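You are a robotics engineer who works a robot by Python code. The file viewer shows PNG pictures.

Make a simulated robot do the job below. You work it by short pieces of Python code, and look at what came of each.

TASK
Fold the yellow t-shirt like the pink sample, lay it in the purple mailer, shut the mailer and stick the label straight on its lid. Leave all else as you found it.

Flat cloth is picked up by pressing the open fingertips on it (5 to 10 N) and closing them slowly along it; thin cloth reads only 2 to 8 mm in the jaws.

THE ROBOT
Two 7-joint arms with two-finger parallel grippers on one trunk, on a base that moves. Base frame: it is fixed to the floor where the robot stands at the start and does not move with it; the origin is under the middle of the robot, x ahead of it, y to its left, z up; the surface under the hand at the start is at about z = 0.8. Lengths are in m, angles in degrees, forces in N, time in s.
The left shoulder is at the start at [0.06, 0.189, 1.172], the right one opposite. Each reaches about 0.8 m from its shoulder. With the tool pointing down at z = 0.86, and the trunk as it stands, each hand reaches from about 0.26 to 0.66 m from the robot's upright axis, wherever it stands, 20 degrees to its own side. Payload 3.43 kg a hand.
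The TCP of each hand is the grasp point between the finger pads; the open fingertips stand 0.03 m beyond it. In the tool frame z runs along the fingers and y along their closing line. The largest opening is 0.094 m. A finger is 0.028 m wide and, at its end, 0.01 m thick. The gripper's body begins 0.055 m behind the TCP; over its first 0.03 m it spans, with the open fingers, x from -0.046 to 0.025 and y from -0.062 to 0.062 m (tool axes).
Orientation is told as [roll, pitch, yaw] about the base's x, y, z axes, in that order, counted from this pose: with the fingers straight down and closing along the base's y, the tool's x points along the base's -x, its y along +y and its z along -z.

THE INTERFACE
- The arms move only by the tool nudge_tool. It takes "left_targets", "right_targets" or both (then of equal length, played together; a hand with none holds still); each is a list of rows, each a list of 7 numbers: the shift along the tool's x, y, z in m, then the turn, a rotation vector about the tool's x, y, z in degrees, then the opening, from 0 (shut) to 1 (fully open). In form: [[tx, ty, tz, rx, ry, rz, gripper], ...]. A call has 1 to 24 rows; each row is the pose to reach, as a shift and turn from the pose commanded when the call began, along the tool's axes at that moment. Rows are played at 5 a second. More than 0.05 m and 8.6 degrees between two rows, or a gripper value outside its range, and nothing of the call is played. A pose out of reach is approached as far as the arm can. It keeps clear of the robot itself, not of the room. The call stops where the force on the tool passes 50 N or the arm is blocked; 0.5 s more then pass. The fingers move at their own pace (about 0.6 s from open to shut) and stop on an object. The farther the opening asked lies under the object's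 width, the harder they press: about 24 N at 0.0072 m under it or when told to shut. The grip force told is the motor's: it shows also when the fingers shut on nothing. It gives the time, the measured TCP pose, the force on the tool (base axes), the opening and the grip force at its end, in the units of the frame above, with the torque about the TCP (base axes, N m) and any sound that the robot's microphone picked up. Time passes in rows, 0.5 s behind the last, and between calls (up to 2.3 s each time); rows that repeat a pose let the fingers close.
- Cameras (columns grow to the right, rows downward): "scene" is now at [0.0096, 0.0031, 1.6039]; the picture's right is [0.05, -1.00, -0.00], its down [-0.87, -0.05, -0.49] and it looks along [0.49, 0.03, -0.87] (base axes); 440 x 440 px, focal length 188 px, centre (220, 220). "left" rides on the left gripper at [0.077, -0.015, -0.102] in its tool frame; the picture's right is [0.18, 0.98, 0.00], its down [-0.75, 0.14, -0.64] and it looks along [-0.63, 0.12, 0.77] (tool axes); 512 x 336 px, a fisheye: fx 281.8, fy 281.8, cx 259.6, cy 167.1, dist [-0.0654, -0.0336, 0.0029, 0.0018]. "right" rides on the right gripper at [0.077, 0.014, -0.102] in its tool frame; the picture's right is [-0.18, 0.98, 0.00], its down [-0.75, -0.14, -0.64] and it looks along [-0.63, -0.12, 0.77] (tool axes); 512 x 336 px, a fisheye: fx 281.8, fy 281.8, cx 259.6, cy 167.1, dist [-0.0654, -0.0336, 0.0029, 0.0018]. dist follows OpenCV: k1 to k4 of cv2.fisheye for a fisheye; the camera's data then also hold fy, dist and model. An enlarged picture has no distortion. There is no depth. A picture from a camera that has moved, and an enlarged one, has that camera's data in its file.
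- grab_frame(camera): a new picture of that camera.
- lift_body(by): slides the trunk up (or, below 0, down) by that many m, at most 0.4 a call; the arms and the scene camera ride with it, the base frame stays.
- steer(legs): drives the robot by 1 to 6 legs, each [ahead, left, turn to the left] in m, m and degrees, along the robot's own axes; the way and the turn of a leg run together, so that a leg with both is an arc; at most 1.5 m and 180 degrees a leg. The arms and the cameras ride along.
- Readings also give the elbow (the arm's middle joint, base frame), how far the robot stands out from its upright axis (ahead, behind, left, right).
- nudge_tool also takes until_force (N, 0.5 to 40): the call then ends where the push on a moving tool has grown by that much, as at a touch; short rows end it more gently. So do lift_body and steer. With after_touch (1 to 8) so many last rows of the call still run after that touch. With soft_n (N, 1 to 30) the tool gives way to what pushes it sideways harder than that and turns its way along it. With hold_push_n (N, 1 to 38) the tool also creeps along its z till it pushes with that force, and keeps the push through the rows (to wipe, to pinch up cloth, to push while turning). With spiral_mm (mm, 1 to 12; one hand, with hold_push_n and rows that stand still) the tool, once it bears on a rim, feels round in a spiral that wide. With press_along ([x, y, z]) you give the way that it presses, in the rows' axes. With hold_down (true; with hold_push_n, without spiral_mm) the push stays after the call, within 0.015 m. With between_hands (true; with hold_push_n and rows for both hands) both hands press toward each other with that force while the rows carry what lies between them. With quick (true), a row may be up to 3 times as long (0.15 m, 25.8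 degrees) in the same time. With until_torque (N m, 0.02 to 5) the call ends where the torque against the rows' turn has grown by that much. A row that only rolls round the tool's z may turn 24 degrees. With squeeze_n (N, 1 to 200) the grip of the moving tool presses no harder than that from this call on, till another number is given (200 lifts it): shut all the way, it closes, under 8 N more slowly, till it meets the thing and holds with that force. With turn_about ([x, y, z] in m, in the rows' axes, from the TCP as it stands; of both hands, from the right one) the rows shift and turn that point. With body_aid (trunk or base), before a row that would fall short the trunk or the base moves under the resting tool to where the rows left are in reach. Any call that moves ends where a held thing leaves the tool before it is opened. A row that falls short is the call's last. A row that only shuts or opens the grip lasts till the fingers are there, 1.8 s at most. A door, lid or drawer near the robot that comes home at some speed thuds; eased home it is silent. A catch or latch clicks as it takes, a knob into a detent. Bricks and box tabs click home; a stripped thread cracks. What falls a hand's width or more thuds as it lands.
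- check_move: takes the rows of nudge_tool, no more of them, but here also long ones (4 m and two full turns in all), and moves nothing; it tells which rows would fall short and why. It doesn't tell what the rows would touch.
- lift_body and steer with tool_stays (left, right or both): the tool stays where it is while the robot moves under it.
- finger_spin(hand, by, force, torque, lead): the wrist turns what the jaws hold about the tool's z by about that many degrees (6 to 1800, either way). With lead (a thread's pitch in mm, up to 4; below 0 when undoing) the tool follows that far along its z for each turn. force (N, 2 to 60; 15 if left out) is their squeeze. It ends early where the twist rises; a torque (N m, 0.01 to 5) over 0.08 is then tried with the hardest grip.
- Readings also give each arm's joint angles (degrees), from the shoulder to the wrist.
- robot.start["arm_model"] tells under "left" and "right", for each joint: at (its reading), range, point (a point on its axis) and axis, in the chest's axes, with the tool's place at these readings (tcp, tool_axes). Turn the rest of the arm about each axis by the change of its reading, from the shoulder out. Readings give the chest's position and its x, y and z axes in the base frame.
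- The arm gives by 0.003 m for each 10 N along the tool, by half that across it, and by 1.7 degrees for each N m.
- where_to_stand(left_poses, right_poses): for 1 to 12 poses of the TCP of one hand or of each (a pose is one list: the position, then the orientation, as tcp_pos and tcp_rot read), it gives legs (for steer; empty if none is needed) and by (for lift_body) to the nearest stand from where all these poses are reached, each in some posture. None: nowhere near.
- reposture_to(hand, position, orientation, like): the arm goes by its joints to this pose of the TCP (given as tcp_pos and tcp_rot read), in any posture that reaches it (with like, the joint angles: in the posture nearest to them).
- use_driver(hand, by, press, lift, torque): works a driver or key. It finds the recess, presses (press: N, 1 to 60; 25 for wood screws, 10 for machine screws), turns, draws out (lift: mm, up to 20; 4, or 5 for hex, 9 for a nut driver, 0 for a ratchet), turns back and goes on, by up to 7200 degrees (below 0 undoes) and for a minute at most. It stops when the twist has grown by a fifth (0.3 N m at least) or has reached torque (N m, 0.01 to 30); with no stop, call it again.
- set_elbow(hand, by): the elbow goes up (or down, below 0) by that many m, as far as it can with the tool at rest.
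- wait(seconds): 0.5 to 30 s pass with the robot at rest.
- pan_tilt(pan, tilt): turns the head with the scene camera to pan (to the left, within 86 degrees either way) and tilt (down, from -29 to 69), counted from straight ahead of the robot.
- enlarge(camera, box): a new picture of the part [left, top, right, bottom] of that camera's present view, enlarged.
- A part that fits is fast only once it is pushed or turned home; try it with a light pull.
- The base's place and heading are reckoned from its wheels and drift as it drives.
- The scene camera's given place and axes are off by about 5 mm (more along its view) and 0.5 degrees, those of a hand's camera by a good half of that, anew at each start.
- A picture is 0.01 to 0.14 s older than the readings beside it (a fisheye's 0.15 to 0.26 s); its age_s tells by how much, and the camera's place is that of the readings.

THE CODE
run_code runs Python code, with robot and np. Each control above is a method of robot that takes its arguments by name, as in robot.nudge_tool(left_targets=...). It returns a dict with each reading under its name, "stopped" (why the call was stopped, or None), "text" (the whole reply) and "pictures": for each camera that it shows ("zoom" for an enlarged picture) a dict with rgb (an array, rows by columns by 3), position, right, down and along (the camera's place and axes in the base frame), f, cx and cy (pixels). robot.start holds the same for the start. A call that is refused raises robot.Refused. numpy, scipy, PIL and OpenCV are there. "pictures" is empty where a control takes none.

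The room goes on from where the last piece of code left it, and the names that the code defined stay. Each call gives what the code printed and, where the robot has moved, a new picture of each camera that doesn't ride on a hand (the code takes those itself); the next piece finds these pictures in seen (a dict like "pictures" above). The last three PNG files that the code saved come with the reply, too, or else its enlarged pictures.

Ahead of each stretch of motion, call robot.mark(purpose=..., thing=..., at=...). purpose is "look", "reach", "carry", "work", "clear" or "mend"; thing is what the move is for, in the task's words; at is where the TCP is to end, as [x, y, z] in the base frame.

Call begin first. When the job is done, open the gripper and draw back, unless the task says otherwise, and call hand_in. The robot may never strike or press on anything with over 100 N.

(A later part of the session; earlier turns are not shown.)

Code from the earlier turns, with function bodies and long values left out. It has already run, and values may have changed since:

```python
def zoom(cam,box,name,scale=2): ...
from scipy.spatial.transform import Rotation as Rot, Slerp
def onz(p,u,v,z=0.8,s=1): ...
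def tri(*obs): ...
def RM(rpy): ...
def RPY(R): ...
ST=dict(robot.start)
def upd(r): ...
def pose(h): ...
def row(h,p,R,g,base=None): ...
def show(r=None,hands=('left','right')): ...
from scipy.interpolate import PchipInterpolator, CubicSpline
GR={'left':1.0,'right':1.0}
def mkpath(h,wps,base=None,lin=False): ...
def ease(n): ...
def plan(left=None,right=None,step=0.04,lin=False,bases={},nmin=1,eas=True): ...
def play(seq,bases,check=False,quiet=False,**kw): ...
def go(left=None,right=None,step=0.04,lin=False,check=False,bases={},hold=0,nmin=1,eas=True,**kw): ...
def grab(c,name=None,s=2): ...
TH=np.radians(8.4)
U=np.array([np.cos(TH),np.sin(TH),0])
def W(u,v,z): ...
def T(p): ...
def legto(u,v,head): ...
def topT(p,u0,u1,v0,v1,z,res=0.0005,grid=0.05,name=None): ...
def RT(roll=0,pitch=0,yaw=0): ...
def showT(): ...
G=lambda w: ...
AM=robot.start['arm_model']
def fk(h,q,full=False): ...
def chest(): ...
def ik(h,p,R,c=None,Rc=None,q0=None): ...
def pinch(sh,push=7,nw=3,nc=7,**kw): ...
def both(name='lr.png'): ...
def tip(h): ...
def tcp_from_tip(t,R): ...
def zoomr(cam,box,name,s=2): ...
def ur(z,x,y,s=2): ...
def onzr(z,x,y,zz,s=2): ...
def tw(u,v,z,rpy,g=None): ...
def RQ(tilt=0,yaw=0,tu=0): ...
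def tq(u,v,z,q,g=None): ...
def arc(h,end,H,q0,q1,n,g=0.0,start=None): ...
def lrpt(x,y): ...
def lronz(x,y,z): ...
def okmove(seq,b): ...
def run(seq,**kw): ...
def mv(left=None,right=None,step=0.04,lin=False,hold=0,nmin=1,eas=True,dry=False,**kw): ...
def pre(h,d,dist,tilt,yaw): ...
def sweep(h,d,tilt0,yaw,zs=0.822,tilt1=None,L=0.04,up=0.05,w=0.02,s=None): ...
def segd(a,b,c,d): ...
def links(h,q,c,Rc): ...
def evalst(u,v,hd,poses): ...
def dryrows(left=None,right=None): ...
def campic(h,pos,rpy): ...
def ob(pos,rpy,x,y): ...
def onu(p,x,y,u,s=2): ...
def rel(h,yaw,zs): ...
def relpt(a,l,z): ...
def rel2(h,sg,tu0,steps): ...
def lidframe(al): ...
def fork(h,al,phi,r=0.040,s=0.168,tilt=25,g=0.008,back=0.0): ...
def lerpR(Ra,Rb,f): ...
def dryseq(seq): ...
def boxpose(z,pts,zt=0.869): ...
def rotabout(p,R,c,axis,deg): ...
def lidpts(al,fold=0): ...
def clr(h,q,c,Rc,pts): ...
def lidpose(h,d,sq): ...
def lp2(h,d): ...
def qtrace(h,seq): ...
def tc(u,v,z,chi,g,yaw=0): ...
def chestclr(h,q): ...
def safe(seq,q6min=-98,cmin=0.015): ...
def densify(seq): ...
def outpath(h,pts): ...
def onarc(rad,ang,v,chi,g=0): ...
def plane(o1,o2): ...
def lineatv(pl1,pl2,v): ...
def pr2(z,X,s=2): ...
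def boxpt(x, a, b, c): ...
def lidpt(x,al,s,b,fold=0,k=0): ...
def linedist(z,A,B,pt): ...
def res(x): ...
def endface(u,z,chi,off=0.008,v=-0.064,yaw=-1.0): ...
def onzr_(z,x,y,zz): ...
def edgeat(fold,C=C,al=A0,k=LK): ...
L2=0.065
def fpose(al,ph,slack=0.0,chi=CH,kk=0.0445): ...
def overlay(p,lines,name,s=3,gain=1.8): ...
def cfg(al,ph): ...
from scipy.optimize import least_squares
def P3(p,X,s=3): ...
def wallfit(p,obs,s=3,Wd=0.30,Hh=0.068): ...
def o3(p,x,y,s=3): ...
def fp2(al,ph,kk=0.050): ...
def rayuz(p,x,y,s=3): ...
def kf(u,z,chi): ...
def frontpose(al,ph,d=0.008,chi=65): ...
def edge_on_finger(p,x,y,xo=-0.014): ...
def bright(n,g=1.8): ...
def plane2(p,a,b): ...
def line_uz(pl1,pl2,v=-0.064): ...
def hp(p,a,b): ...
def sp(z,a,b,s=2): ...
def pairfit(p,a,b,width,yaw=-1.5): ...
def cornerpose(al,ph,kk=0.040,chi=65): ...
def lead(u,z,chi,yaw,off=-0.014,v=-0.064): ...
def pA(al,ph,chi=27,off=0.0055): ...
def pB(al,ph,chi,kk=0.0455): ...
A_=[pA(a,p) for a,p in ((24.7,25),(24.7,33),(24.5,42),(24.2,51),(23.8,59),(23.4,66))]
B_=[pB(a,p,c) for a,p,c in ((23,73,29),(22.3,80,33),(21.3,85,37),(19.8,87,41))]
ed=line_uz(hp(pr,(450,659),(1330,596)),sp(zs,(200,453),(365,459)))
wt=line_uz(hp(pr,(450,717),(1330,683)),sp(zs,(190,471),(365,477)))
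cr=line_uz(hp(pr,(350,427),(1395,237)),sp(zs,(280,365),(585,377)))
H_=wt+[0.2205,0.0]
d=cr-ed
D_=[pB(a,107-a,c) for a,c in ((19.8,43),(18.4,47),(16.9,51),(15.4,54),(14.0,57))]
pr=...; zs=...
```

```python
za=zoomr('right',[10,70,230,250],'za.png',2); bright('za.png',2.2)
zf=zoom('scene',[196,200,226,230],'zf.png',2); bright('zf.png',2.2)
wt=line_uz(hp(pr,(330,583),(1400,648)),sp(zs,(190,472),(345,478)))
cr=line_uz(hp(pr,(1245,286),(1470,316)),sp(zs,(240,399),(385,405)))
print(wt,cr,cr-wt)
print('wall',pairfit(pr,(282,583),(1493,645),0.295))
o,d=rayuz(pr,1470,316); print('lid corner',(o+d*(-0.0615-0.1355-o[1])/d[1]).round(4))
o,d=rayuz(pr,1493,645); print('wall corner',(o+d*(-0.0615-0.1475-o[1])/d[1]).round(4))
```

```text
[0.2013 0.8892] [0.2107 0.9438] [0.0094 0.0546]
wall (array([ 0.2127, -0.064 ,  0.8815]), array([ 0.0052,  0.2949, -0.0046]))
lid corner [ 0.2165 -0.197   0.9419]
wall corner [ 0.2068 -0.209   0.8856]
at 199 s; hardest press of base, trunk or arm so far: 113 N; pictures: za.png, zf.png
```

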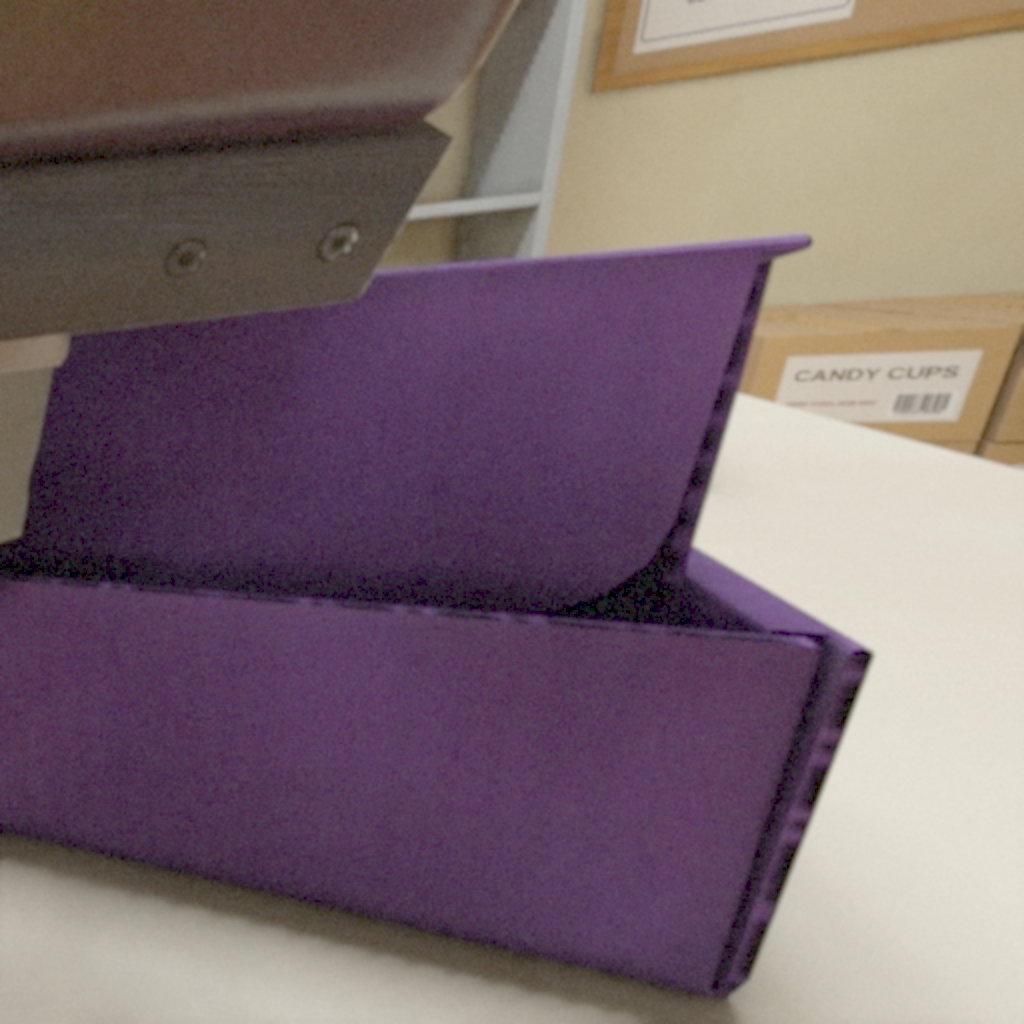

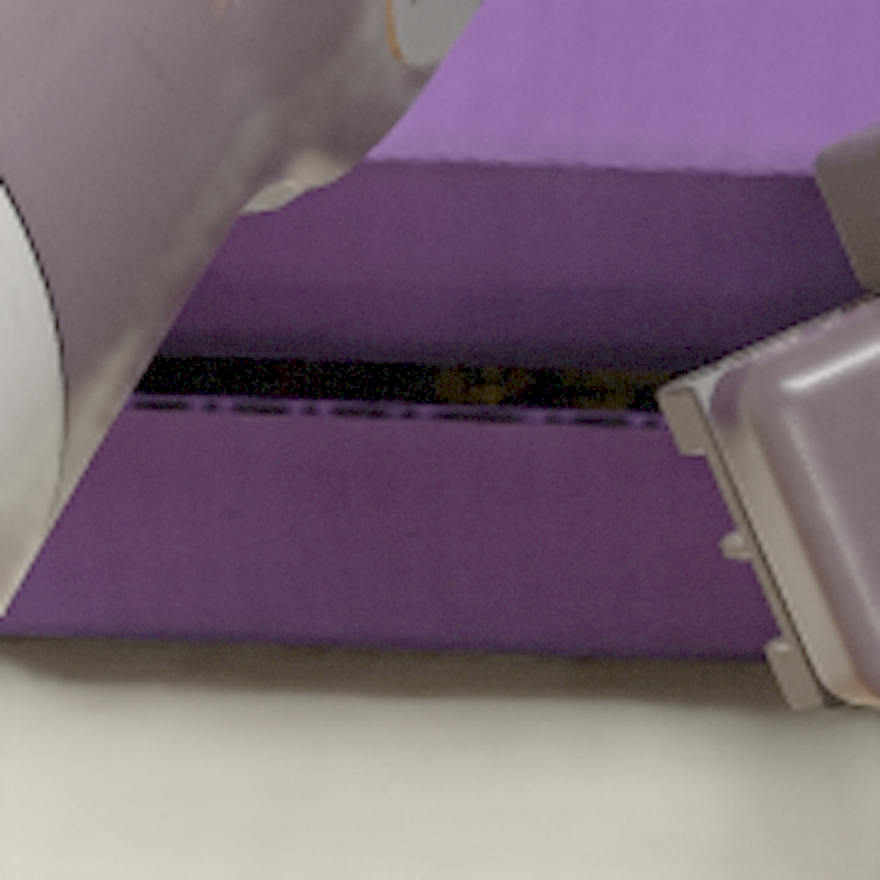

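```python
P,R=pose('right'); print('K',T(P+R[:,2]*0.03-R[:,0]*0.014-R[:,1]*0.009).round(4))
rel=[lead(0.2215,0.8855,57,30),lead(0.217,0.8835,57,30),lead(0.210,0.884,57,30),lead(0.202,0.892,57,30),lead(0.200,0.915,57,30),lead(0.209,0.942,57,30),lead(0.230,0.957,57,30),lead(0.250,0.955,57,30),lead(0.256,0.949,57,30)]
prs=[lead(u,z,57,30,off=0.012) for u,z in ((0.2365,0.922),(0.2345,0.91),(0.233,0.898),(0.232,0.886),(0.232,0.878),(0.232,0.872))]
if safe({'right':rel+prs}) and dryseq({'right':rel+prs}):
    robot.mark(purpose='reach',thing='lid of the mailer',at=[float(x) for x in rel[-1][0]])
    r=run({'right':rel})
    showT(); print(ST['left_wrist_force'])
    pl,pr=both()
    sc=grab('scene'); zs=zoom('scene',[180,160,280,260],'zs.png',2)
```

```text
K [ 0.227  -0.0646  0.8884]
right min q6 -24.9 min chest clr 0.127 last q [-24.8  28.8  45.9  91.1 -10.  -18.9   4.5]
True
t 200.9 stopped: None
  right [0.2361, -0.0356, 0.9657] [0.2, -33.3, 38.3] F [0.3, 0.0, 0.0] gap 0.0 gf 17.8 q [-22.9, 19.5, 41.3, 98.2, -19.6, -13.0, 12.7]
  txt: ["right joints allow a turn about the tool's z of: [130.0, -180.0]", 'hardest press of base, trunk or arm so far: 113 N', 'stops so far: 1']
  left uvz [ 0.4446 -0.0585  0.8853] rpyT [  0.1 -21.1  -0.3]
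  right uvz [ 0.2284 -0.0697  0.9657] rpyT [  0.2 -33.3  29.9]
[-0.1, 0.2, -0.2]
at 201 s; hardest press of base, trunk or arm so far: 113 N; pictures: scene, lr.png, zs.png
```

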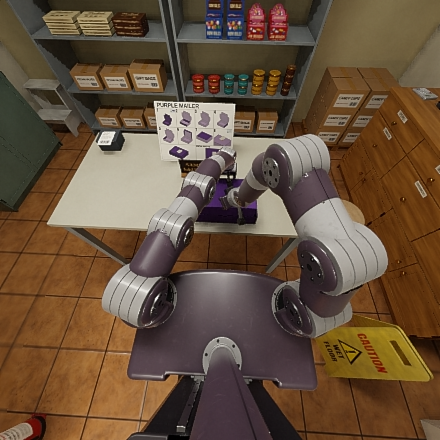

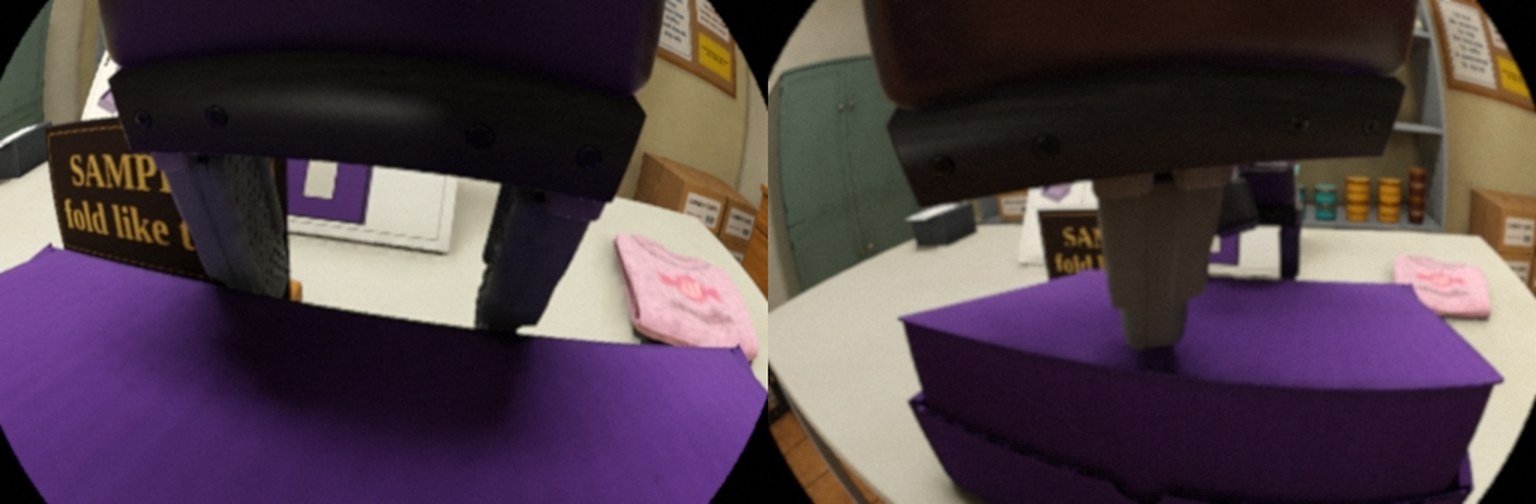

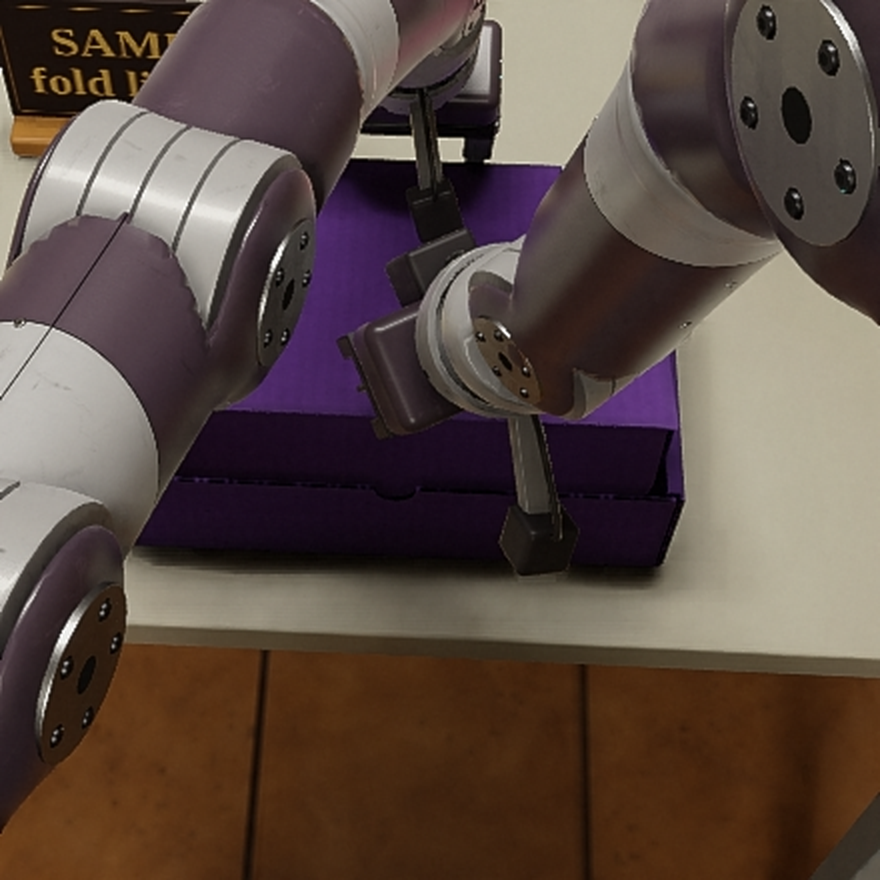

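```python
robot.mark(purpose='work',thing='lid of the mailer',at=[float(x) for x in prs[-2][0]])
r=run({'right':prs},until_force=12)
showT(); print(ST['left_wrist_force'])
P,R=pose('right'); print('low corner',T(P+R[:,2]*0.03+R[:,0]*0.012).round(4))
pl,pr=both()
overlay(pr,[],'ov.png',s=2)
sc=grab('scene'); zs=zoom('scene',[180,160,280,260],'zs.png',2); bright('zs.png',1.5)
```

```text
t 204.3 stopped: stopped in row 6 (right hand): the force on the tool changed by as much as was asked; the commanded pose now lies on the row's line, as far along as the tool got
  right [0.2283, -0.0269, 0.9096] [-0.2, -33.5, 38.5] F [1.0, -0.4, 3.6] gap 0.0 gf 17.8 q [-24.9, 26.5, 47.5, 91.2, -9.3, -19.0, 3.9]
  txt: ["right joints allow a turn about the tool's z of: [170.0, -290.0]", 'hardest press of base, trunk or arm so far: 113 N', 'stops so far: 1', "stopped in row 6 (right hand): the force on the tool changed by as much as was asked; the commanded pose now lies on the row's line, as far along as the tool got"]
  left uvz [ 0.4445 -0.0585  0.8854] rpyT [  0.1 -21.1  -0.3]
  right uvz [ 0.2219 -0.06    0.9096] rpyT [ -0.2 -33.5  30.1]
[-0.2, 0.0, -0.2]
low corner [ 0.2276 -0.0568  0.878 ]
at 204 s; hardest press of base, trunk or arm so far: 113 N; pictures: scene, lr.png, ov.png, zs.png
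```

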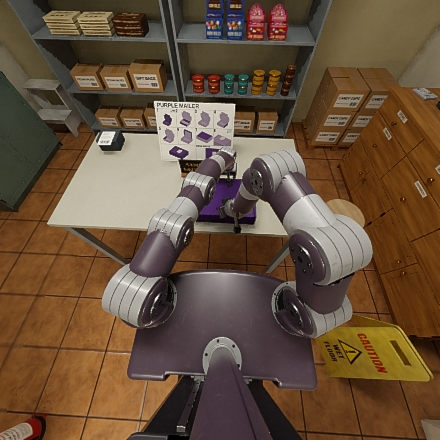

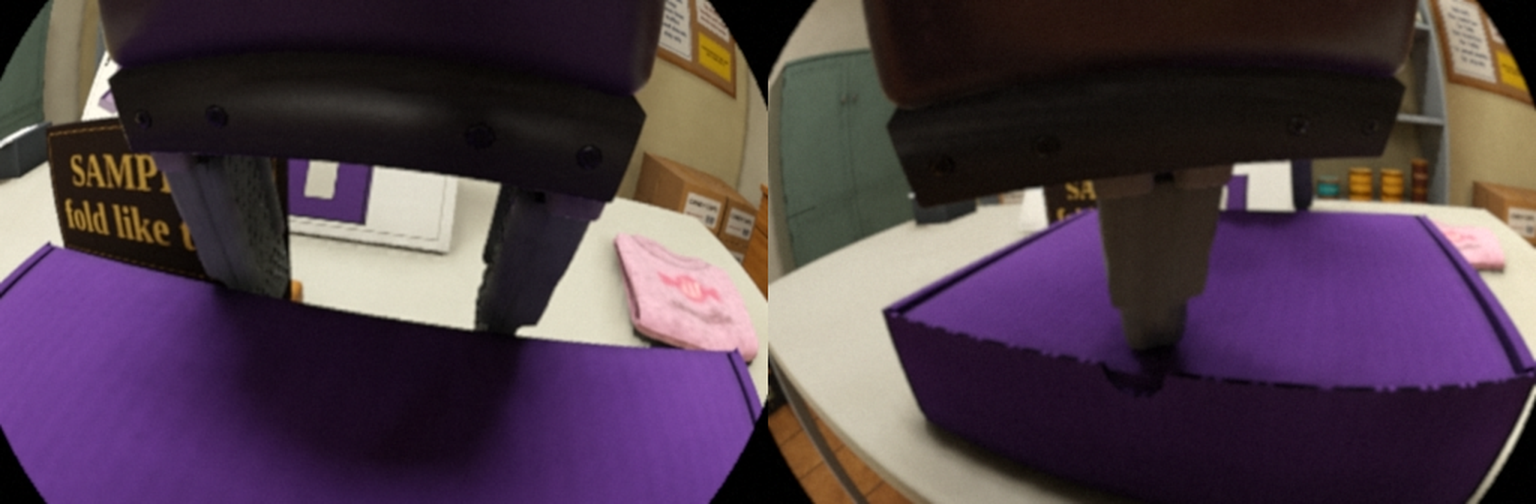

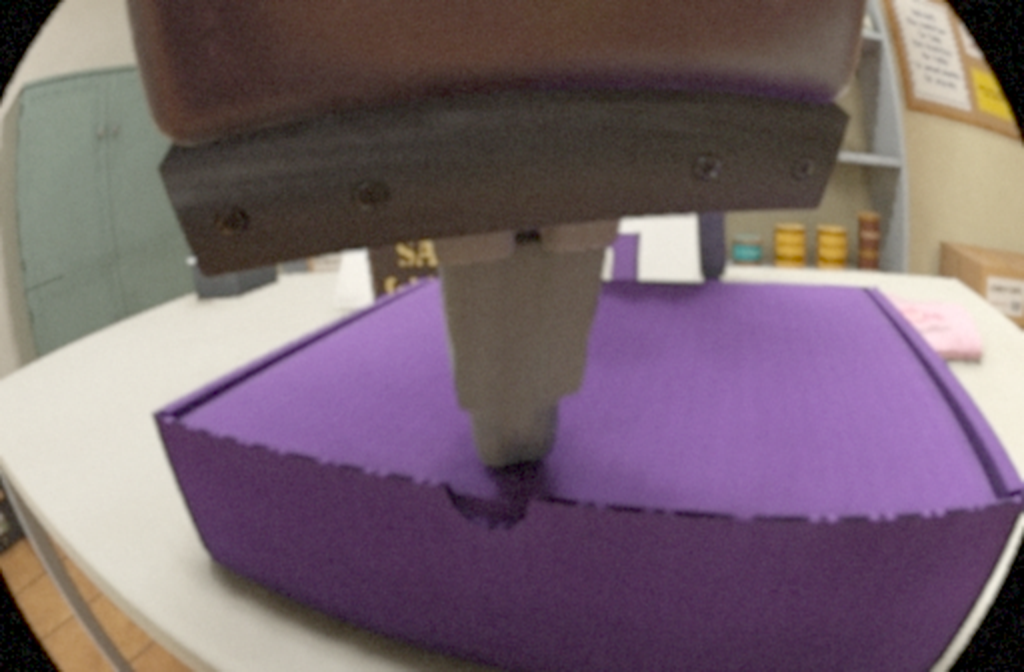

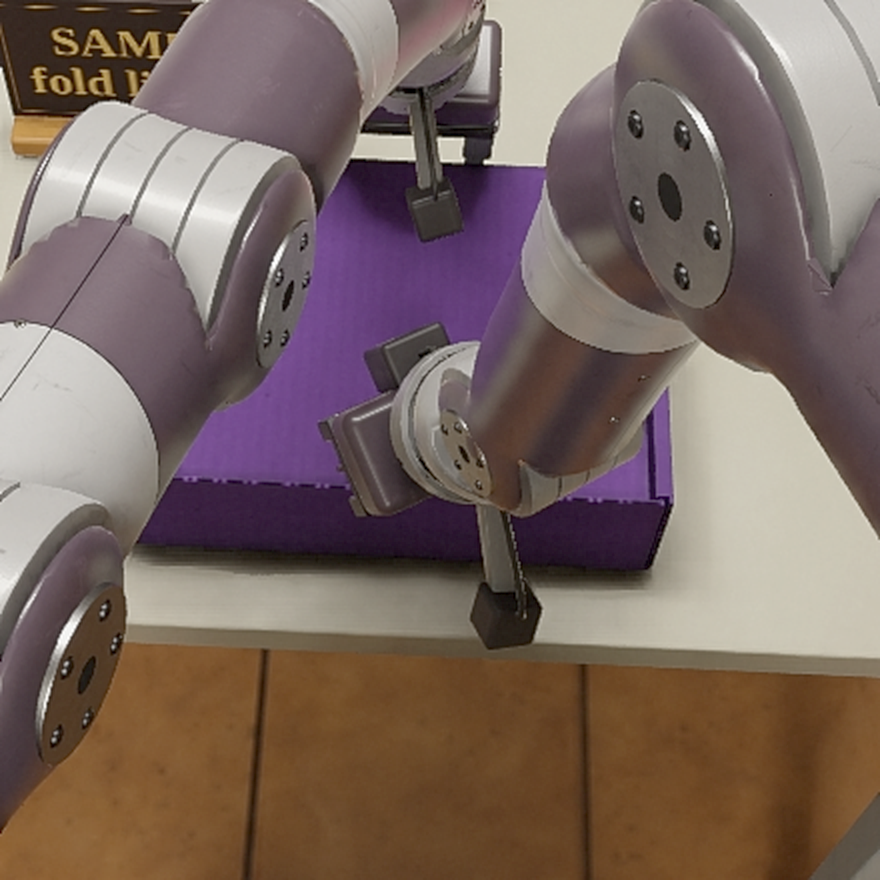

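```python
sc=grab('scene')
zl=zoom('scene',[90,122,130,162],'zl.png',2)
zc=zoom('scene',[150,95,240,185],'zc.png',2)
print({k:ST[k] for k in ST if 'stands' in k or 'robot' in k or 'chest' in k or 'trunk' in k or 'head' in k})
```

```text
{'trunk travel left (down, up)': [-0.754, 0.236], 'robot x, y, heading': [-0.2333, -0.0985, 7.5], 'stands out': [0.71, 0.25, 0.27, 0.28], 'chest position': [-0.2276, -0.0987, 1.1817], 'chest axes': [[0.991, 0.1341, -0.0022], [-0.1341, 0.991, 0.0002], [0.0022, 0.0001, 1.0]], 'head pan, tilt': [3.0, 60.7], 'hardest press of base, trunk or arm so far': '113 N'}
at 204 s; hardest press of base, trunk or arm so far: 113 N; pictures: zl.png, zc.png
```

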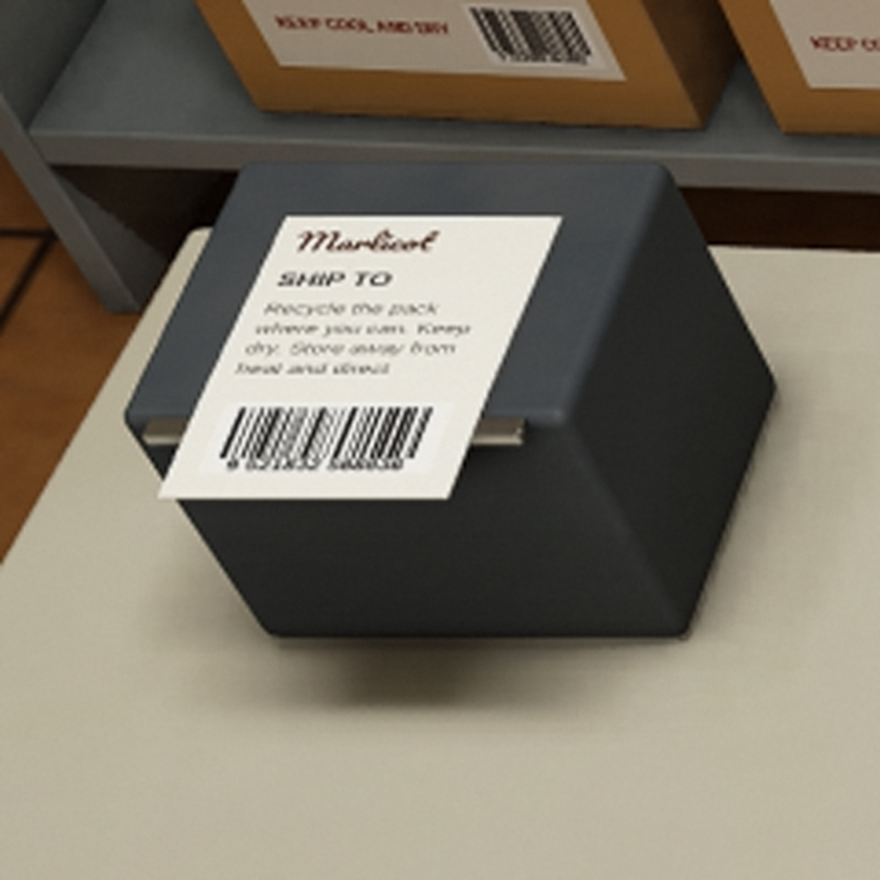

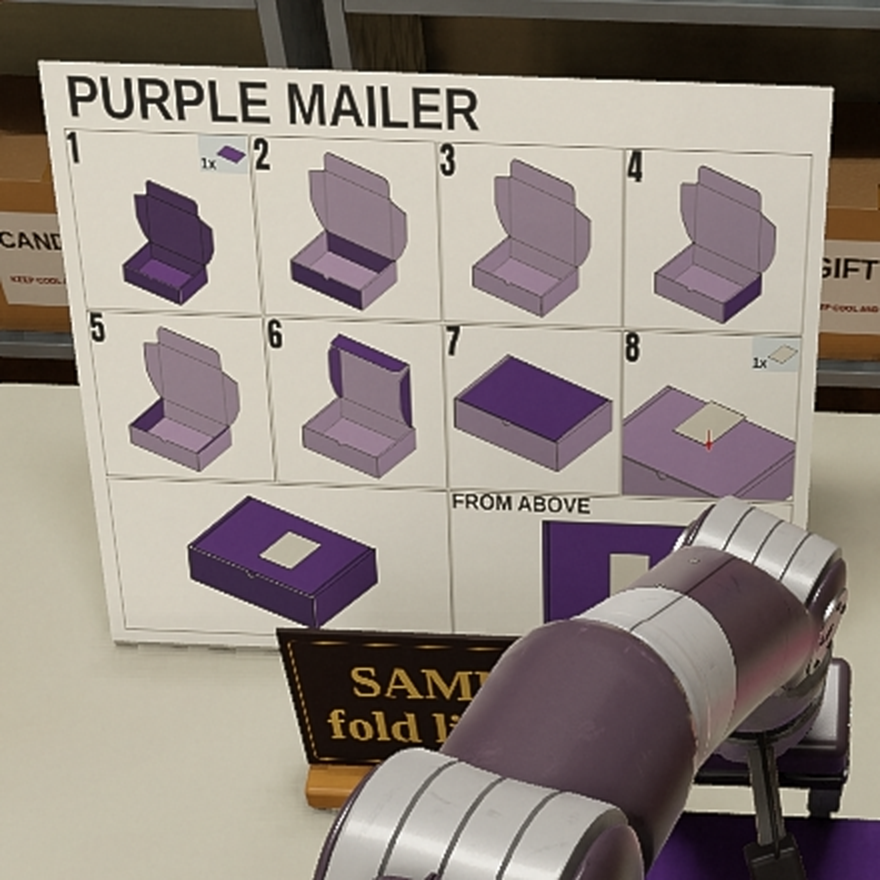

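```python
zt=0.806
BL=T(onz(zl,272,637,zt,2)); BR=T(onz(zl,690,638,zt,2)); BB=T(onz(zl,777,388,zt,2)); print(BL.round(4),BR.round(4),BB.round(4))
for zz in (0.87,0.88,0.89,0.9):
    print(zz,[T(onz(zl,x,y,zz,2))[:2].round(4).tolist() for x,y in ((125,418),(572,420),(668,165),(243,165))])
for zz in (0.88,0.89):
    L=np.array([T(onz(zl,x,y,zz,2)) for x,y in ((286,215),(563,216),(449,498),(159,497))]); print(zz,L.round(4)[:,:2].tolist(),np.linalg.norm(L-np.roll(L,1,0),axis=1).round(4))
    d=(L[0]+L[1]-L[2]-L[3]); print('yaw',np.degrees(np.arctan2(d[1],d[0])))
```

```text
[0.6779 0.7054 0.806 ] [0.6823 0.5878 0.806 ] [0.7879 0.5936 0.806 ]
0.87 [[0.688, 0.7136], [0.6921, 0.5931], [0.7993, 0.5994], [0.7944, 0.7191]]
0.88 [[0.6757, 0.7032], [0.6797, 0.5843], [0.7855, 0.5906], [0.7806, 0.7086]]
0.89 [[0.6633, 0.6928], [0.6673, 0.5756], [0.7716, 0.5817], [0.7669, 0.6981]]
0.9 [[0.6509, 0.6824], [0.6549, 0.5668], [0.7577, 0.5728], [0.7531, 0.6876]]
0.88 [[0.7599, 0.6892], [0.7626, 0.6129], [0.6482, 0.6071], [0.6455, 0.6831]] [0.1145 0.0764 0.1145 0.0761]
yaw 2.9957271395621783
0.89 [[0.7464, 0.679], [0.749, 0.6037], [0.6362, 0.598], [0.6336, 0.6729]] [0.113  0.0754 0.1129 0.075 ]
yaw 2.995727139562112
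at 204 s; hardest press of base, trunk or arm so far: 113 N; pictures: none, as the robot has not moved
```

```python
print([ (j['range']) for j in robot.start['arm_model']['left']['joints']] if 'joints' in robot.start['arm_model']['left'] else robot.start['arm_model']['left'])
print(ST['left_joint angles'],ST['right_joint angles'])
def virt(p,R,ub,vb,head=8.4,dz=0):
    x,y,h=ST['robot x, y, heading']; Rz=Rot.from_euler('z',h-head,degrees=True).as_matrix()
    return Rz@(p-W(ub,vb,0))+np.array([x,y,-dz]),Rz@R
def RH(pitch,yaw,roll):
    # fingers along +u turned by yaw, pitched down; roll=+1: tool y up (camera left), -1: tool y down (camera right)
    z=np.array([1.,0,0]); y=np.array([0,0,1.0*roll]); x=np.cross(y,z)
    return Rot.from_euler('z',np.degrees(TH)+yaw,degrees=True).as_matrix()@Rot.from_euler('y',pitch,degrees=True).as_matrix()@np.stack([x,y,z],1)
def hp_(u,v,z,pitch,yaw,roll,g=None): R=RH(pitch,yaw,roll); return (tcp_from_tip(W(u,v,z),R),R,g)
def track(h,path,q):
    out=[]
    for p,R in path:
        q,e1,e2=ik(h,p,R,q0=q); out.append((np.round(q),round(e1,4),round(chestclr(h,q),3)))
    return out
P0,R0_=pose('left')
for roll in (1,-1):
    for (ub,vb,hd) in ((-0.06,0.30,8.4),(-0.10,0.35,8.4),(-0.08,0.25,20),(-0.08,0.42,8.4)):
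        pg,Rg,_=hp_(0.667,0.645,0.879,0,3,roll); pg,Rg=virt(pg,Rg,ub,vb,hd)
        pp=pg-Rg[:,2]*0.12+[0,0,0.03]
        path=[(P0+[0,0,0.08]+(pp-P0-[0,0,0.08])*f,lerpR(R0_,Rg,f)) for f in np.linspace(0,1,15)]+[(pg,Rg)]
        o=track('left',path,ST['left_joint angles']); print(roll,ub,vb,hd,'pre',o[-2],'grasp',o[-1])
```

```text
{'at': [-11.18, 7.95, 44.37, 113.64, -0.05, 14.37, 11.66], 'range': [[-129.0, 129.0], [-18.0, 155.0], [-26.0, 95.0], [2.0, 147.0], [-164.0, 164.0], [-115.0, 55.0], [-172.0, 172.0]], 'point': [[0.0586, 0.1891, -0.0996], [0.0584, 0.1891, 0.0004], [0.0798, 0.1849, 0.1577], [0.2237, 0.1565, 0.2275], [0.2774, 0.1459, 0.152], [0.3215, 0.1372, -0.0264], [0.3212, 0.1373, -0.0964]], 'axis': [[-0.0013, 0.0003, 1.0], [0.1938, 0.981, 0.0], [0.1938, 0.981, 0.0], [0.1938, 0.981, 0.0], [-0.2394, 0.0473, 0.9698], [0.1947, 0.9809, 0.0002], [0.0041, -0.0011, 1.0]], 'slides': [False, False, False, False, False, False, False], 'tcp': [0.3206, 0.1374, -0.2313], 'tool_axes': [[-1.0, -0.0075, 0.0041], [-0.0075, 1.0, 0.0011], [-0.0041, 0.0011, -1.0]]}
[-17.7, 87.2, -1.0, 29.6, -9.5, 44.2, 23.8] [-24.9, 26.5, 47.5, 91.2, -9.3, -19.0, 3.9]
1 -0.06 0.3 8.4 pre (array([   9.,   45.,   93.,   12., -162.,   53.,   80.]), np.float64(28.4), np.float64(0.094)) grasp (array([   8.,   82.,   52.,    4., -162.,   46.,   78.]), np.float64(14.8), np.float64(0.131))
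1 -0.1 0.35 8.4 pre (array([   3.,   50.,   93.,    4., -162.,   53.,   80.]), np.float64(14.3), np.float64(0.082)) grasp (array([   4.,   95.,   34.,    4., -162.,   42.,   77.]), np.float64(10.7), np.float64(0.143))
1 -0.08 0.25 20 pre (array([   0.,   59.,   80.,    4., -162.,   51.,   78.]), np.float64(19.5), np.float64(0.098)) grasp (array([   1.,  134.,  -24.,    4., -162.,   19.,   73.]), np.float64(13.8), np.float64(0.131))
1 -0.08 0.42 8.4 pre (array([  -3.,   45.,   93.,   12., -162.,   53.,   80.]), np.float64(23.2), np.float64(0.088)) grasp (array([  -2.,   84.,   49.,    4., -162.,   48.,   78.]), np.float64(6.9), np.float64(0.125))
-1 -0.06 0.3 8.4 pre (array([ 23.,  48.,  93.,   8., 154.,  53., -77.]), np.float64(22.9), np.float64(0.086)) grasp (array([ 18.,  86.,  49.,   4., 160.,  50., -77.]), np.float64(0.0), np.float64(0.131))
-1 -0.1 0.35 8.4 pre (array([ 15.,  50.,  93.,   4., 162.,  53., -80.]), np.float64(5.1), np.float64(0.084)) grasp (array([ 12.,  96.,  33.,   4., 162.,  44., -77.]), np.float64(2.1), np.float64(0.144))
-1 -0.08 0.25 20 pre (array([ 14.,  62.,  76.,   4., 152.,  53., -74.]), np.float64(2.7), np.float64(0.106)) grasp (array([  9., 120., -12.,  20., 153.,  39., -68.]), np.float64(6.9), np.float64(0.163))
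-1 -0.08 0.42 8.4 pre (array([  9.,  45.,  93.,  12., 162.,  53., -80.]), np.float64(23.2), np.float64(0.093)) grasp (array([  8.,  85.,  49.,   4., 162.,  48., -78.]), np.float64(6.8), np.float64(0.131))
at 204 s; hardest press of base, trunk or arm so far: 113 N; pictures: none, as the robot has not moved
```

```python
for roll in (1,-1):
    for (ub,vb,hd) in ((-0.06,0.30,8.4),(-0.10,0.35,8.4),(-0.12,0.30,8.4),(-0.08,0.25,20),(-0.08,0.42,8.4)):
        pg,Rg,_=hp_(0.667,0.645,0.879,0,3,roll); pg,Rg=virt(pg,Rg,ub,vb,hd)
        pp=pg-Rg[:,2]*0.12+[0,0,0.03]
        o=track('left',[(pp,Rg),(pg,Rg)],[15,60,30,50,0,-50,-90*roll]); print(roll,ub,vb,hd,'pre',o[-2][0],o[-2][1:],'grasp',o[-1][0],o[-1][1:])
print('place')
for roll in (1,-1):
    for (ub,vb,hd) in ((-0.245,-0.064,8.4),(-0.2,-0.1,8.4),(-0.245,-0.15,8.4),(-0.28,-0.1,8.4),(-0.2,0.05,-10),(-0.245,0.05,8.4)):
        pg,Rg,_=hp_(0.285,-0.058,0.9,14,-1.5,roll); pg,Rg=virt(pg,Rg,ub,vb,hd)
        o=track('left',[(pg,Rg)],[-20,30,60,90,0,-70,-90*roll]); 
        pr_,Rr,_=tc(0.36,-0.058,0.88,80,0,yaw=20); pr_,Rr=virt(pr_,Rr,ub,vb,hd)
        o2=track('right',[(pr_,Rr)],ST['right_joint angles'])
        print(roll,ub,vb,hd,o[-1][0],o[-1][1:],'| right',o2[-1][0],o2[-1][1:])
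```

```text
1 -0.06 0.3 8.4 pre [ 24.  60.  51.  63. -21. -84. -88.] (np.float64(0.0), np.float64(0.175)) grasp [ 18.  86.  26.  38. -18. -62. -82.] (np.float64(0.0), np.float64(0.178))
1 -0.1 0.35 8.4 pre [ 14.  62.  48.  59. -11. -80. -88.] (np.float64(0.0), np.float64(0.179)) grasp [ 11.  94.  18.  32. -10. -55. -84.] (np.float64(0.0), np.float64(0.178))
1 -0.12 0.3 8.4 pre [ 20.  67.  42.  54. -18. -74. -85.] (np.float64(0.0), np.float64(0.182)) grasp [ 16. 116.  -6.  21. -20. -42. -75.] (np.float64(0.0), np.float64(0.167))
1 -0.08 0.25 20 pre [ 14.  70.  39.  52. -24. -72. -82.] (np.float64(0.0), np.float64(0.185)) grasp [  9. 120. -12.  20. -27. -39. -68.] (np.float64(6.9), np.float64(0.163))
1 -0.08 0.42 8.4 pre [  3.  58.  53.  64.  -0. -85. -90.] (np.float64(0.0), np.float64(0.172)) grasp [  3.  85.  27.  39.  -0. -62. -90.] (np.float64(0.0), np.float64(0.173))
-1 -0.06 0.3 8.4 pre [ 24.  60.  51.  63. -21. -84.  92.] (np.float64(0.0), np.float64(0.175)) grasp [ 18.  86.  26.  38. -18. -62.  98.] (np.float64(0.0), np.float64(0.178))
-1 -0.1 0.35 8.4 pre [ 14.  62.  48.  59. -11. -80.  92.] (np.float64(0.0), np.float64(0.179)) grasp [ 11.  94.  18.  32. -10. -55.  96.] (np.float64(0.0), np.float64(0.177))
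-1 -0.12 0.3 8.4 pre [ 20.  67.  42.  54. -18. -74.  95.] (np.float64(0.0), np.float64(0.182)) grasp [ 16. 116.  -6.  21. -20. -42. 105.] (np.float64(0.0), np.float64(0.166))
-1 -0.08 0.25 20 pre [ 14.  70.  39.  52. -24. -72.  98.] (np.float64(0.0), np.float64(0.184)) grasp [  9. 120. -12.  20. -27. -39. 112.] (np.float64(6.9), np.float64(0.163))
-1 -0.08 0.42 8.4 pre [  3.  58.  53.  64.  -0. -85.  90.] (np.float64(0.0), np.float64(0.172)) grasp [  3.  85.  27.  39.  -0. -62.  90.] (np.float64(0.0), np.float64(0.173))
place
1 -0.245 -0.064 8.4 [-37.  45.  57.  77.  35. -76. -90.] (np.float64(0.0), np.float64(0.105)) | right [-21.  63.  16.  50.  -5.  42.   5.] (np.float64(0.0), np.float64(0.211))
1 -0.2 -0.1 8.4 [-36.  40.  65.  84.  34. -83. -85.] (np.float64(0.0), np.float64(0.063)) | right [-27.  55.  21.  58.  -8.  37.  13.] (np.float64(0.0), np.float64(0.211))
1 -0.245 -0.15 8.4 [-21.  41.  64.  82.  19. -82. -88.] (np.float64(0.0), np.float64(0.111)) | right [-29.  80.  -2.  41.  -6.  53.  13.] (np.float64(0.0), np.float64(0.179))
1 -0.28 -0.1 8.4 [-27.  46.  56.  76.  26. -74. -91.] (np.float64(0.0), np.float64(0.138)) | right [-23.  86. -12.  43.  -5.  53.   6.] (np.float64(1.6), np.float64(0.19))
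1 -0.2 0.05 -10 [-44.  46.  56.  79.  61. -76. -90.] (np.float64(0.0), np.float64(0.08)) | right [-28.  60.  18.  54.  -3.  39.  -8.] (np.float64(0.0), np.float64(0.202))
1 -0.245 0.05 8.4 [ -51.   55.   44.   68.   52.  -68. -101.] (np.float64(0.0), np.float64(0.086)) | right [-9. 54. 22. 59. -3. 35. -9.] (np.float64(0.0), np.float64(0.237))
-1 -0.245 -0.064 8.4 [-37.  45.  57.  77.  35. -76.  90.] (np.float64(0.0), np.float64(0.105)) | right [-21.  63.  16.  50.  -5.  42.   5.] (np.float64(0.0), np.float64(0.211))
-1 -0.2 -0.1 8.4 [-36.  40.  65.  84.  34. -83.  95.] (np.float64(0.0), np.float64(0.063)) | right [-27.  55.  21.  58.  -8.  37.  13.] (np.float64(0.0), np.float64(0.211))
-1 -0.245 -0.15 8.4 [-21.  41.  64.  82.  19. -82.  92.] (np.float64(0.0), np.float64(0.111)) | right [-29.  80.  -2.  41.  -6.  53.  13.] (np.float64(0.0), np.float64(0.179))
-1 -0.28 -0.1 8.4 [-27.  46.  56.  76.  26. -74.  89.] (np.float64(0.0), np.float64(0.138)) | right [-23.  86. -12.  43.  -5.  53.   6.] (np.float64(1.6), np.float64(0.19))
-1 -0.2 0.05 -10 [-44.  46.  56.  79.  61. -76.  90.] (np.float64(0.0), np.float64(0.08)) | right [-28.  60.  18.  54.  -3.  39.  -8.] (np.float64(0.0), np.float64(0.202))
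-1 -0.245 0.05 8.4 [-51.  55.  44.  68.  52. -68.  79.] (np.float64(0.0), np.float64(0.086)) | right [-9. 54. 22. 59. -3. 35. -9.] (np.float64(0.0), np.float64(0.237))
at 204 s; hardest press of base, trunk or arm so far: 113 N; pictures: none, as the robot has not moved
```

```python
ROLL=-1
UB,VB=-0.09,0.34
pg,Rg,_=hp_(0.667-0.12,0.645-0.006,0.93,0,3,ROLL); ppre,Rpre=virt(pg,Rg,UB,VB,8.4)
qT,e1,e2=ik('left',ppre,Rpre,q0=[14,62,48,59,-11,-80,92]); print(qT,e1,e2)
P0,R0_=pose('left'); p1=P0+np.array([0,0,0.06])+U*0.002
q1,_,_=ik('left',p1,R0_); print(q1)
c,Rc=chest()
def fkw(h,q): p,R=fk(h,q); return c+Rc@p,Rc@R
wl=[(P0+np.array([0,0,0.025])+U*0.003,R0_,GR['left']),(p1,R0_,GR['left'])]
for f in (0.15,0.3,0.45,0.6,0.75,0.88,1.0):
    p,R=fkw('left',q1+(qT-q1)*f); wl.append((p,R,GR['left']+(G(0.03)-GR['left'])*f))
for p,R,g in wl:
    corners=[T(p+R@np.array([x,y,z])) for x in (-0.046,0.025,0.09) for y in (-0.062,0.062) for z in (-0.055,-0.1)]
    print(T(p+R[:,2]*0.03).round(3),'low',np.min(np.array(corners)[:,2]).round(3),round(g,2))
Pr,Rr=pose('right')
wr=[(Pr+np.array([0,0,0.04]),Rr,0.0),tc(0.24,-0.16,0.97,66,0,yaw=24),tc(0.25,-0.26,1.0,75,0,yaw=15)]
seq,b=plan(wl,wr,step=0.045); print(len(seq['left'])); safe(seq); dryseq(seq)
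```

```text
[ 16.   56.4  50.2  63.9 -13.3 -80.8  92.2] 0.0 0.0
[-17.6  79.1  -0.7  34.5  -8.9  47.3  22.9]
[ 0.458 -0.058  0.882] low 0.929 0.74
[ 0.457 -0.058  0.917] low 0.964 0.74
[ 0.491 -0.015  0.893] low 0.913 0.68
[0.51  0.031 0.879] low 0.871 0.62
[0.513 0.078 0.874] low 0.843 0.55
[0.501 0.123 0.878] low 0.829 0.49
[0.474 0.166 0.89 ] low 0.831 0.43
[0.438 0.199 0.908] low 0.846 0.37
[0.397 0.226 0.93 ] low 0.868 0.32
18
left min q6 -83.0 min chest clr 0.185 last q [ 16.   59.8  42.5  70.5 -13.2 -83.   91.7]
right min q6 -18.3 min chest clr 0.169 last q [  -2.7   37.4  -12.3  124.6  157.2  -13.8 -170. ]
CHECK: right hand would fall short: row 14, 15, 16, 17, 18 (row 14: joint 7 at its end (1 is at the shoulder); short by 0.008 m and 1.0 degrees; another posture of the arm reaches the last pose; with body_aid the robot looks for a place from which the rows are in reach)
False
at 204 s; hardest press of base, trunk or arm so far: 113 N; pictures: scene
```

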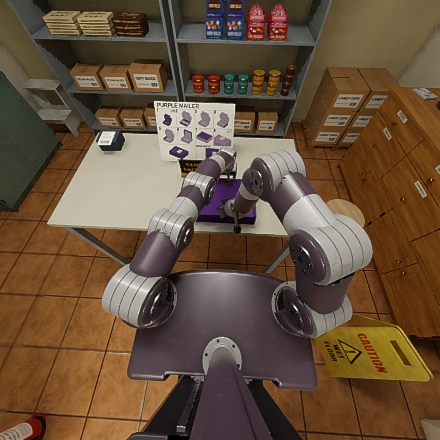

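```python
def wpath(h,tips,wrs,gs,q=None):
    """tips: fingertip places (u,v,z); wrs: joints 5..7; solves joints 1..4"""
    q=np.array(ST[h+'_joint angles'] if q is None else q,float); c,Rc=chest(); rg=np.array(AM[h]['range'])[:4]; out=[]
    for t,w,g in zip(tips,wrs,gs):
        tgt=W(*t); q0=np.clip(q[:4],rg[:,0]+3.1,rg[:,1]-3.1)
        def f(x):
            p,R=fk(h,np.r_[x,w]); return np.r_[(c+Rc@(p+R[:,2]*0.03)-tgt)*1000,(x-q0)*0.01]
        s=least_squares(f,q0,bounds=(rg[:,0]+3,rg[:,1]-3)); q=np.r_[s.x,w]; p,R=fk(h,q); R=Rc@R
        out.append((tcp_from_tip(tgt,R),R,g))
    return out,q
def dens(pts,n):
    pts=np.array(pts,float); d=np.r_[0,np.cumsum(np.linalg.norm(np.diff(pts,axis=0),axis=1))]; f=PchipInterpolator(d/d[-1],pts); return f
n=20; ts=ease(n)
ql=np.array(ST['left_joint angles']); qr=np.array(ST['right_joint angles'])
tl=T(tip('left')); tr=T(tip('right')); tE=T(ppre+Rpre[:,2]*0.03)
fl=dens([tl,tl+[0.002,0,0.05],(0.425,-0.02,0.965),(0.40,0.10,0.985),(0.395,0.19,0.96),tE],n)
fr=dens([tr,tr+[0,-0.005,0.04],(0.27,-0.16,0.97),(0.29,-0.26,1.0)],n)
sm=lambda t,a,b:np.clip((t-a)/(b-a),0,1)
WL=[ql[4:]+(qT[4:]-ql[4:])*sm(t,0.1,1) for t in ts]
WR=[qr[4:]+(np.array([-5,25,5])-qr[4:])*sm(t,0.12,1) for t in ts]
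sl,qe=wpath('left',[fl(t) for t in ts],WL,[GR['left']+(G(0.03)-GR['left'])*sm(t,0.2,1) for t in ts])
sr,qe2=wpath('right',[fr(t) for t in ts],WR,[0.0]*n)
# blend the small model error away at both ends
def fixends(s,Rstart,Rend,h):
    c,Rc=chest(); Rm=Rc@fk(h,ST[h+'_joint angles'])[1]; d0=Rot.from_matrix(Rstart@Rm.T).as_rotvec(); d1=Rot.from_matrix(Rend@s[-1][1].T).as_rotvec() if Rend is not None else d0*0
    out=[]
    for (p,R,g),t in zip(s,ts):
        tp=p+R[:,2]*0.03; R2=Rot.from_rotvec(d0*(1-t)+d1*t).as_matrix()@R; out.append((tcp_from_tip(tp,R2),R2,g))
    print(np.degrees(d0).round(1),np.degrees(d1).round(1)); return out
sl=fixends(sl,pose('left')[1],Rpre,'left'); sr=fixends(sr,pose('right')[1],None,'right')
seq=densify({'left':sl,'right':sr}); print(len(seq['left']),qe.round(),qe2.round())
for p,R,g in seq['left'][::2]:
    corners=np.array([T(p+R@np.array([x,y,z])) for x,y,z in [(x,y,z) for x in (-0.046,0.025) for y in (-0.062,0.062) for z in (-0.055,-0.1)]+[(0.095,-0.015,-0.102),(0,0.05,0.03),(0,-0.05,0.03)]])
    print(T(p+R[:,2]*0.03).round(3),'low',corners[:,2].min().round(3),'far',corners[:,0].max().round(3),round(g,2))
print(T(seq['right'][-1][1][:,2]).round(2),T(seq['right'][-1][1][:,1]).round(2))
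safe(seq); dryseq(seq)
```

```text
[-0.   0.3 -0. ] [ 2.5 -5.7 -0. ]
[-0.1  0.1  0. ] [-0.  0.  0.]
20 [ 16.  65.  22.  90. -13. -81.  92.] [-1. 16. 38. 83. -5. 25.  5.]
[ 0.456 -0.058  0.864] low 0.864 far 0.468 0.74
[ 0.457 -0.058  0.893] low 0.893 far 0.468 0.74
[ 0.448 -0.05   0.935] low 0.93 far 0.456 0.74
[ 0.425 -0.02   0.965] low 0.953 far 0.436 0.68
[0.413 0.019 0.976] low 0.956 far 0.429 0.62
[0.404 0.067 0.983] low 0.954 far 0.423 0.55
[0.399 0.113 0.984] low 0.946 far 0.418 0.49
[0.396 0.159 0.973] low 0.928 far 0.412 0.43
[0.395 0.2   0.954] low 0.905 far 0.403 0.37
[0.396 0.222 0.934] low 0.875 far 0.398 0.33
[ 0.3  -0.04 -0.95] [ 0.01  1.   -0.03]
left min q6 -82.4 min chest clr 0.185 last q [ 16.   58.7  45.   68.5 -13.3 -82.4  91.8]
right min q6 -18.8 min chest clr 0.168 last q [-1.  18.5 33.5 86.4 -5.2 24.   5.2]
True
at 204 s; hardest press of base, trunk or arm so far: 113 N; pictures: scene
```

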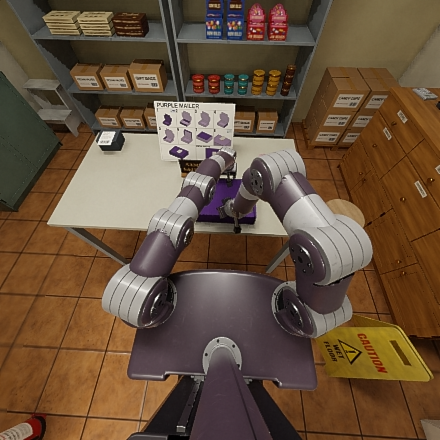

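```python
robot.mark(purpose='clear',thing='purple mailer',at=[float(x) for x in seq['left'][-1][0]])
r=run(seq)
showT()
sc=grab('scene'); zs=zoom('scene',[180,160,280,260],'zs.png',2); bright('zs.png',1.4)
pl=grab('left','l.png'); pr=grab('right'); overlay(pr,[],'ov.png',s=2)
```

```text
t 209.7 stopped: None
  left [0.3287, 0.2763, 0.9299] [-90.1, -0.1, 100.3] F [-1.2, 0.1, 0.1] gap 0.029 gf 0.0 q [16.2, 44.7, 81.6, 31.9, -14.6, -69.0, 95.3]
  right [0.3164, -0.2146, 1.0286] [-2.4, -17.3, 8.3] F [0.3, 0.2, -0.2] gap 0.0 gf 18.2 q [-1.2, 20.2, 29.1, 89.2, -6.2, 24.3, 6.2]
  txt: ["left joints allow a turn about the tool's z of: [270.0, -70.0]", "right joints allow a turn about the tool's z of: [160.0, -170.0]", 'hardest press of base, trunk or arm so far: 113 N', 'stops so far: 1']
  left uvz [0.3655 0.2253 0.9299] rpyT [-90.1  -0.1  91.9]
  right uvz [ 0.2817 -0.2585  1.0286] rpyT [ -2.4 -17.3  -0.1]
at 210 s; hardest press of base, trunk or arm so far: 113 N; pictures: scene, zs.png, l.png, ov.png
```

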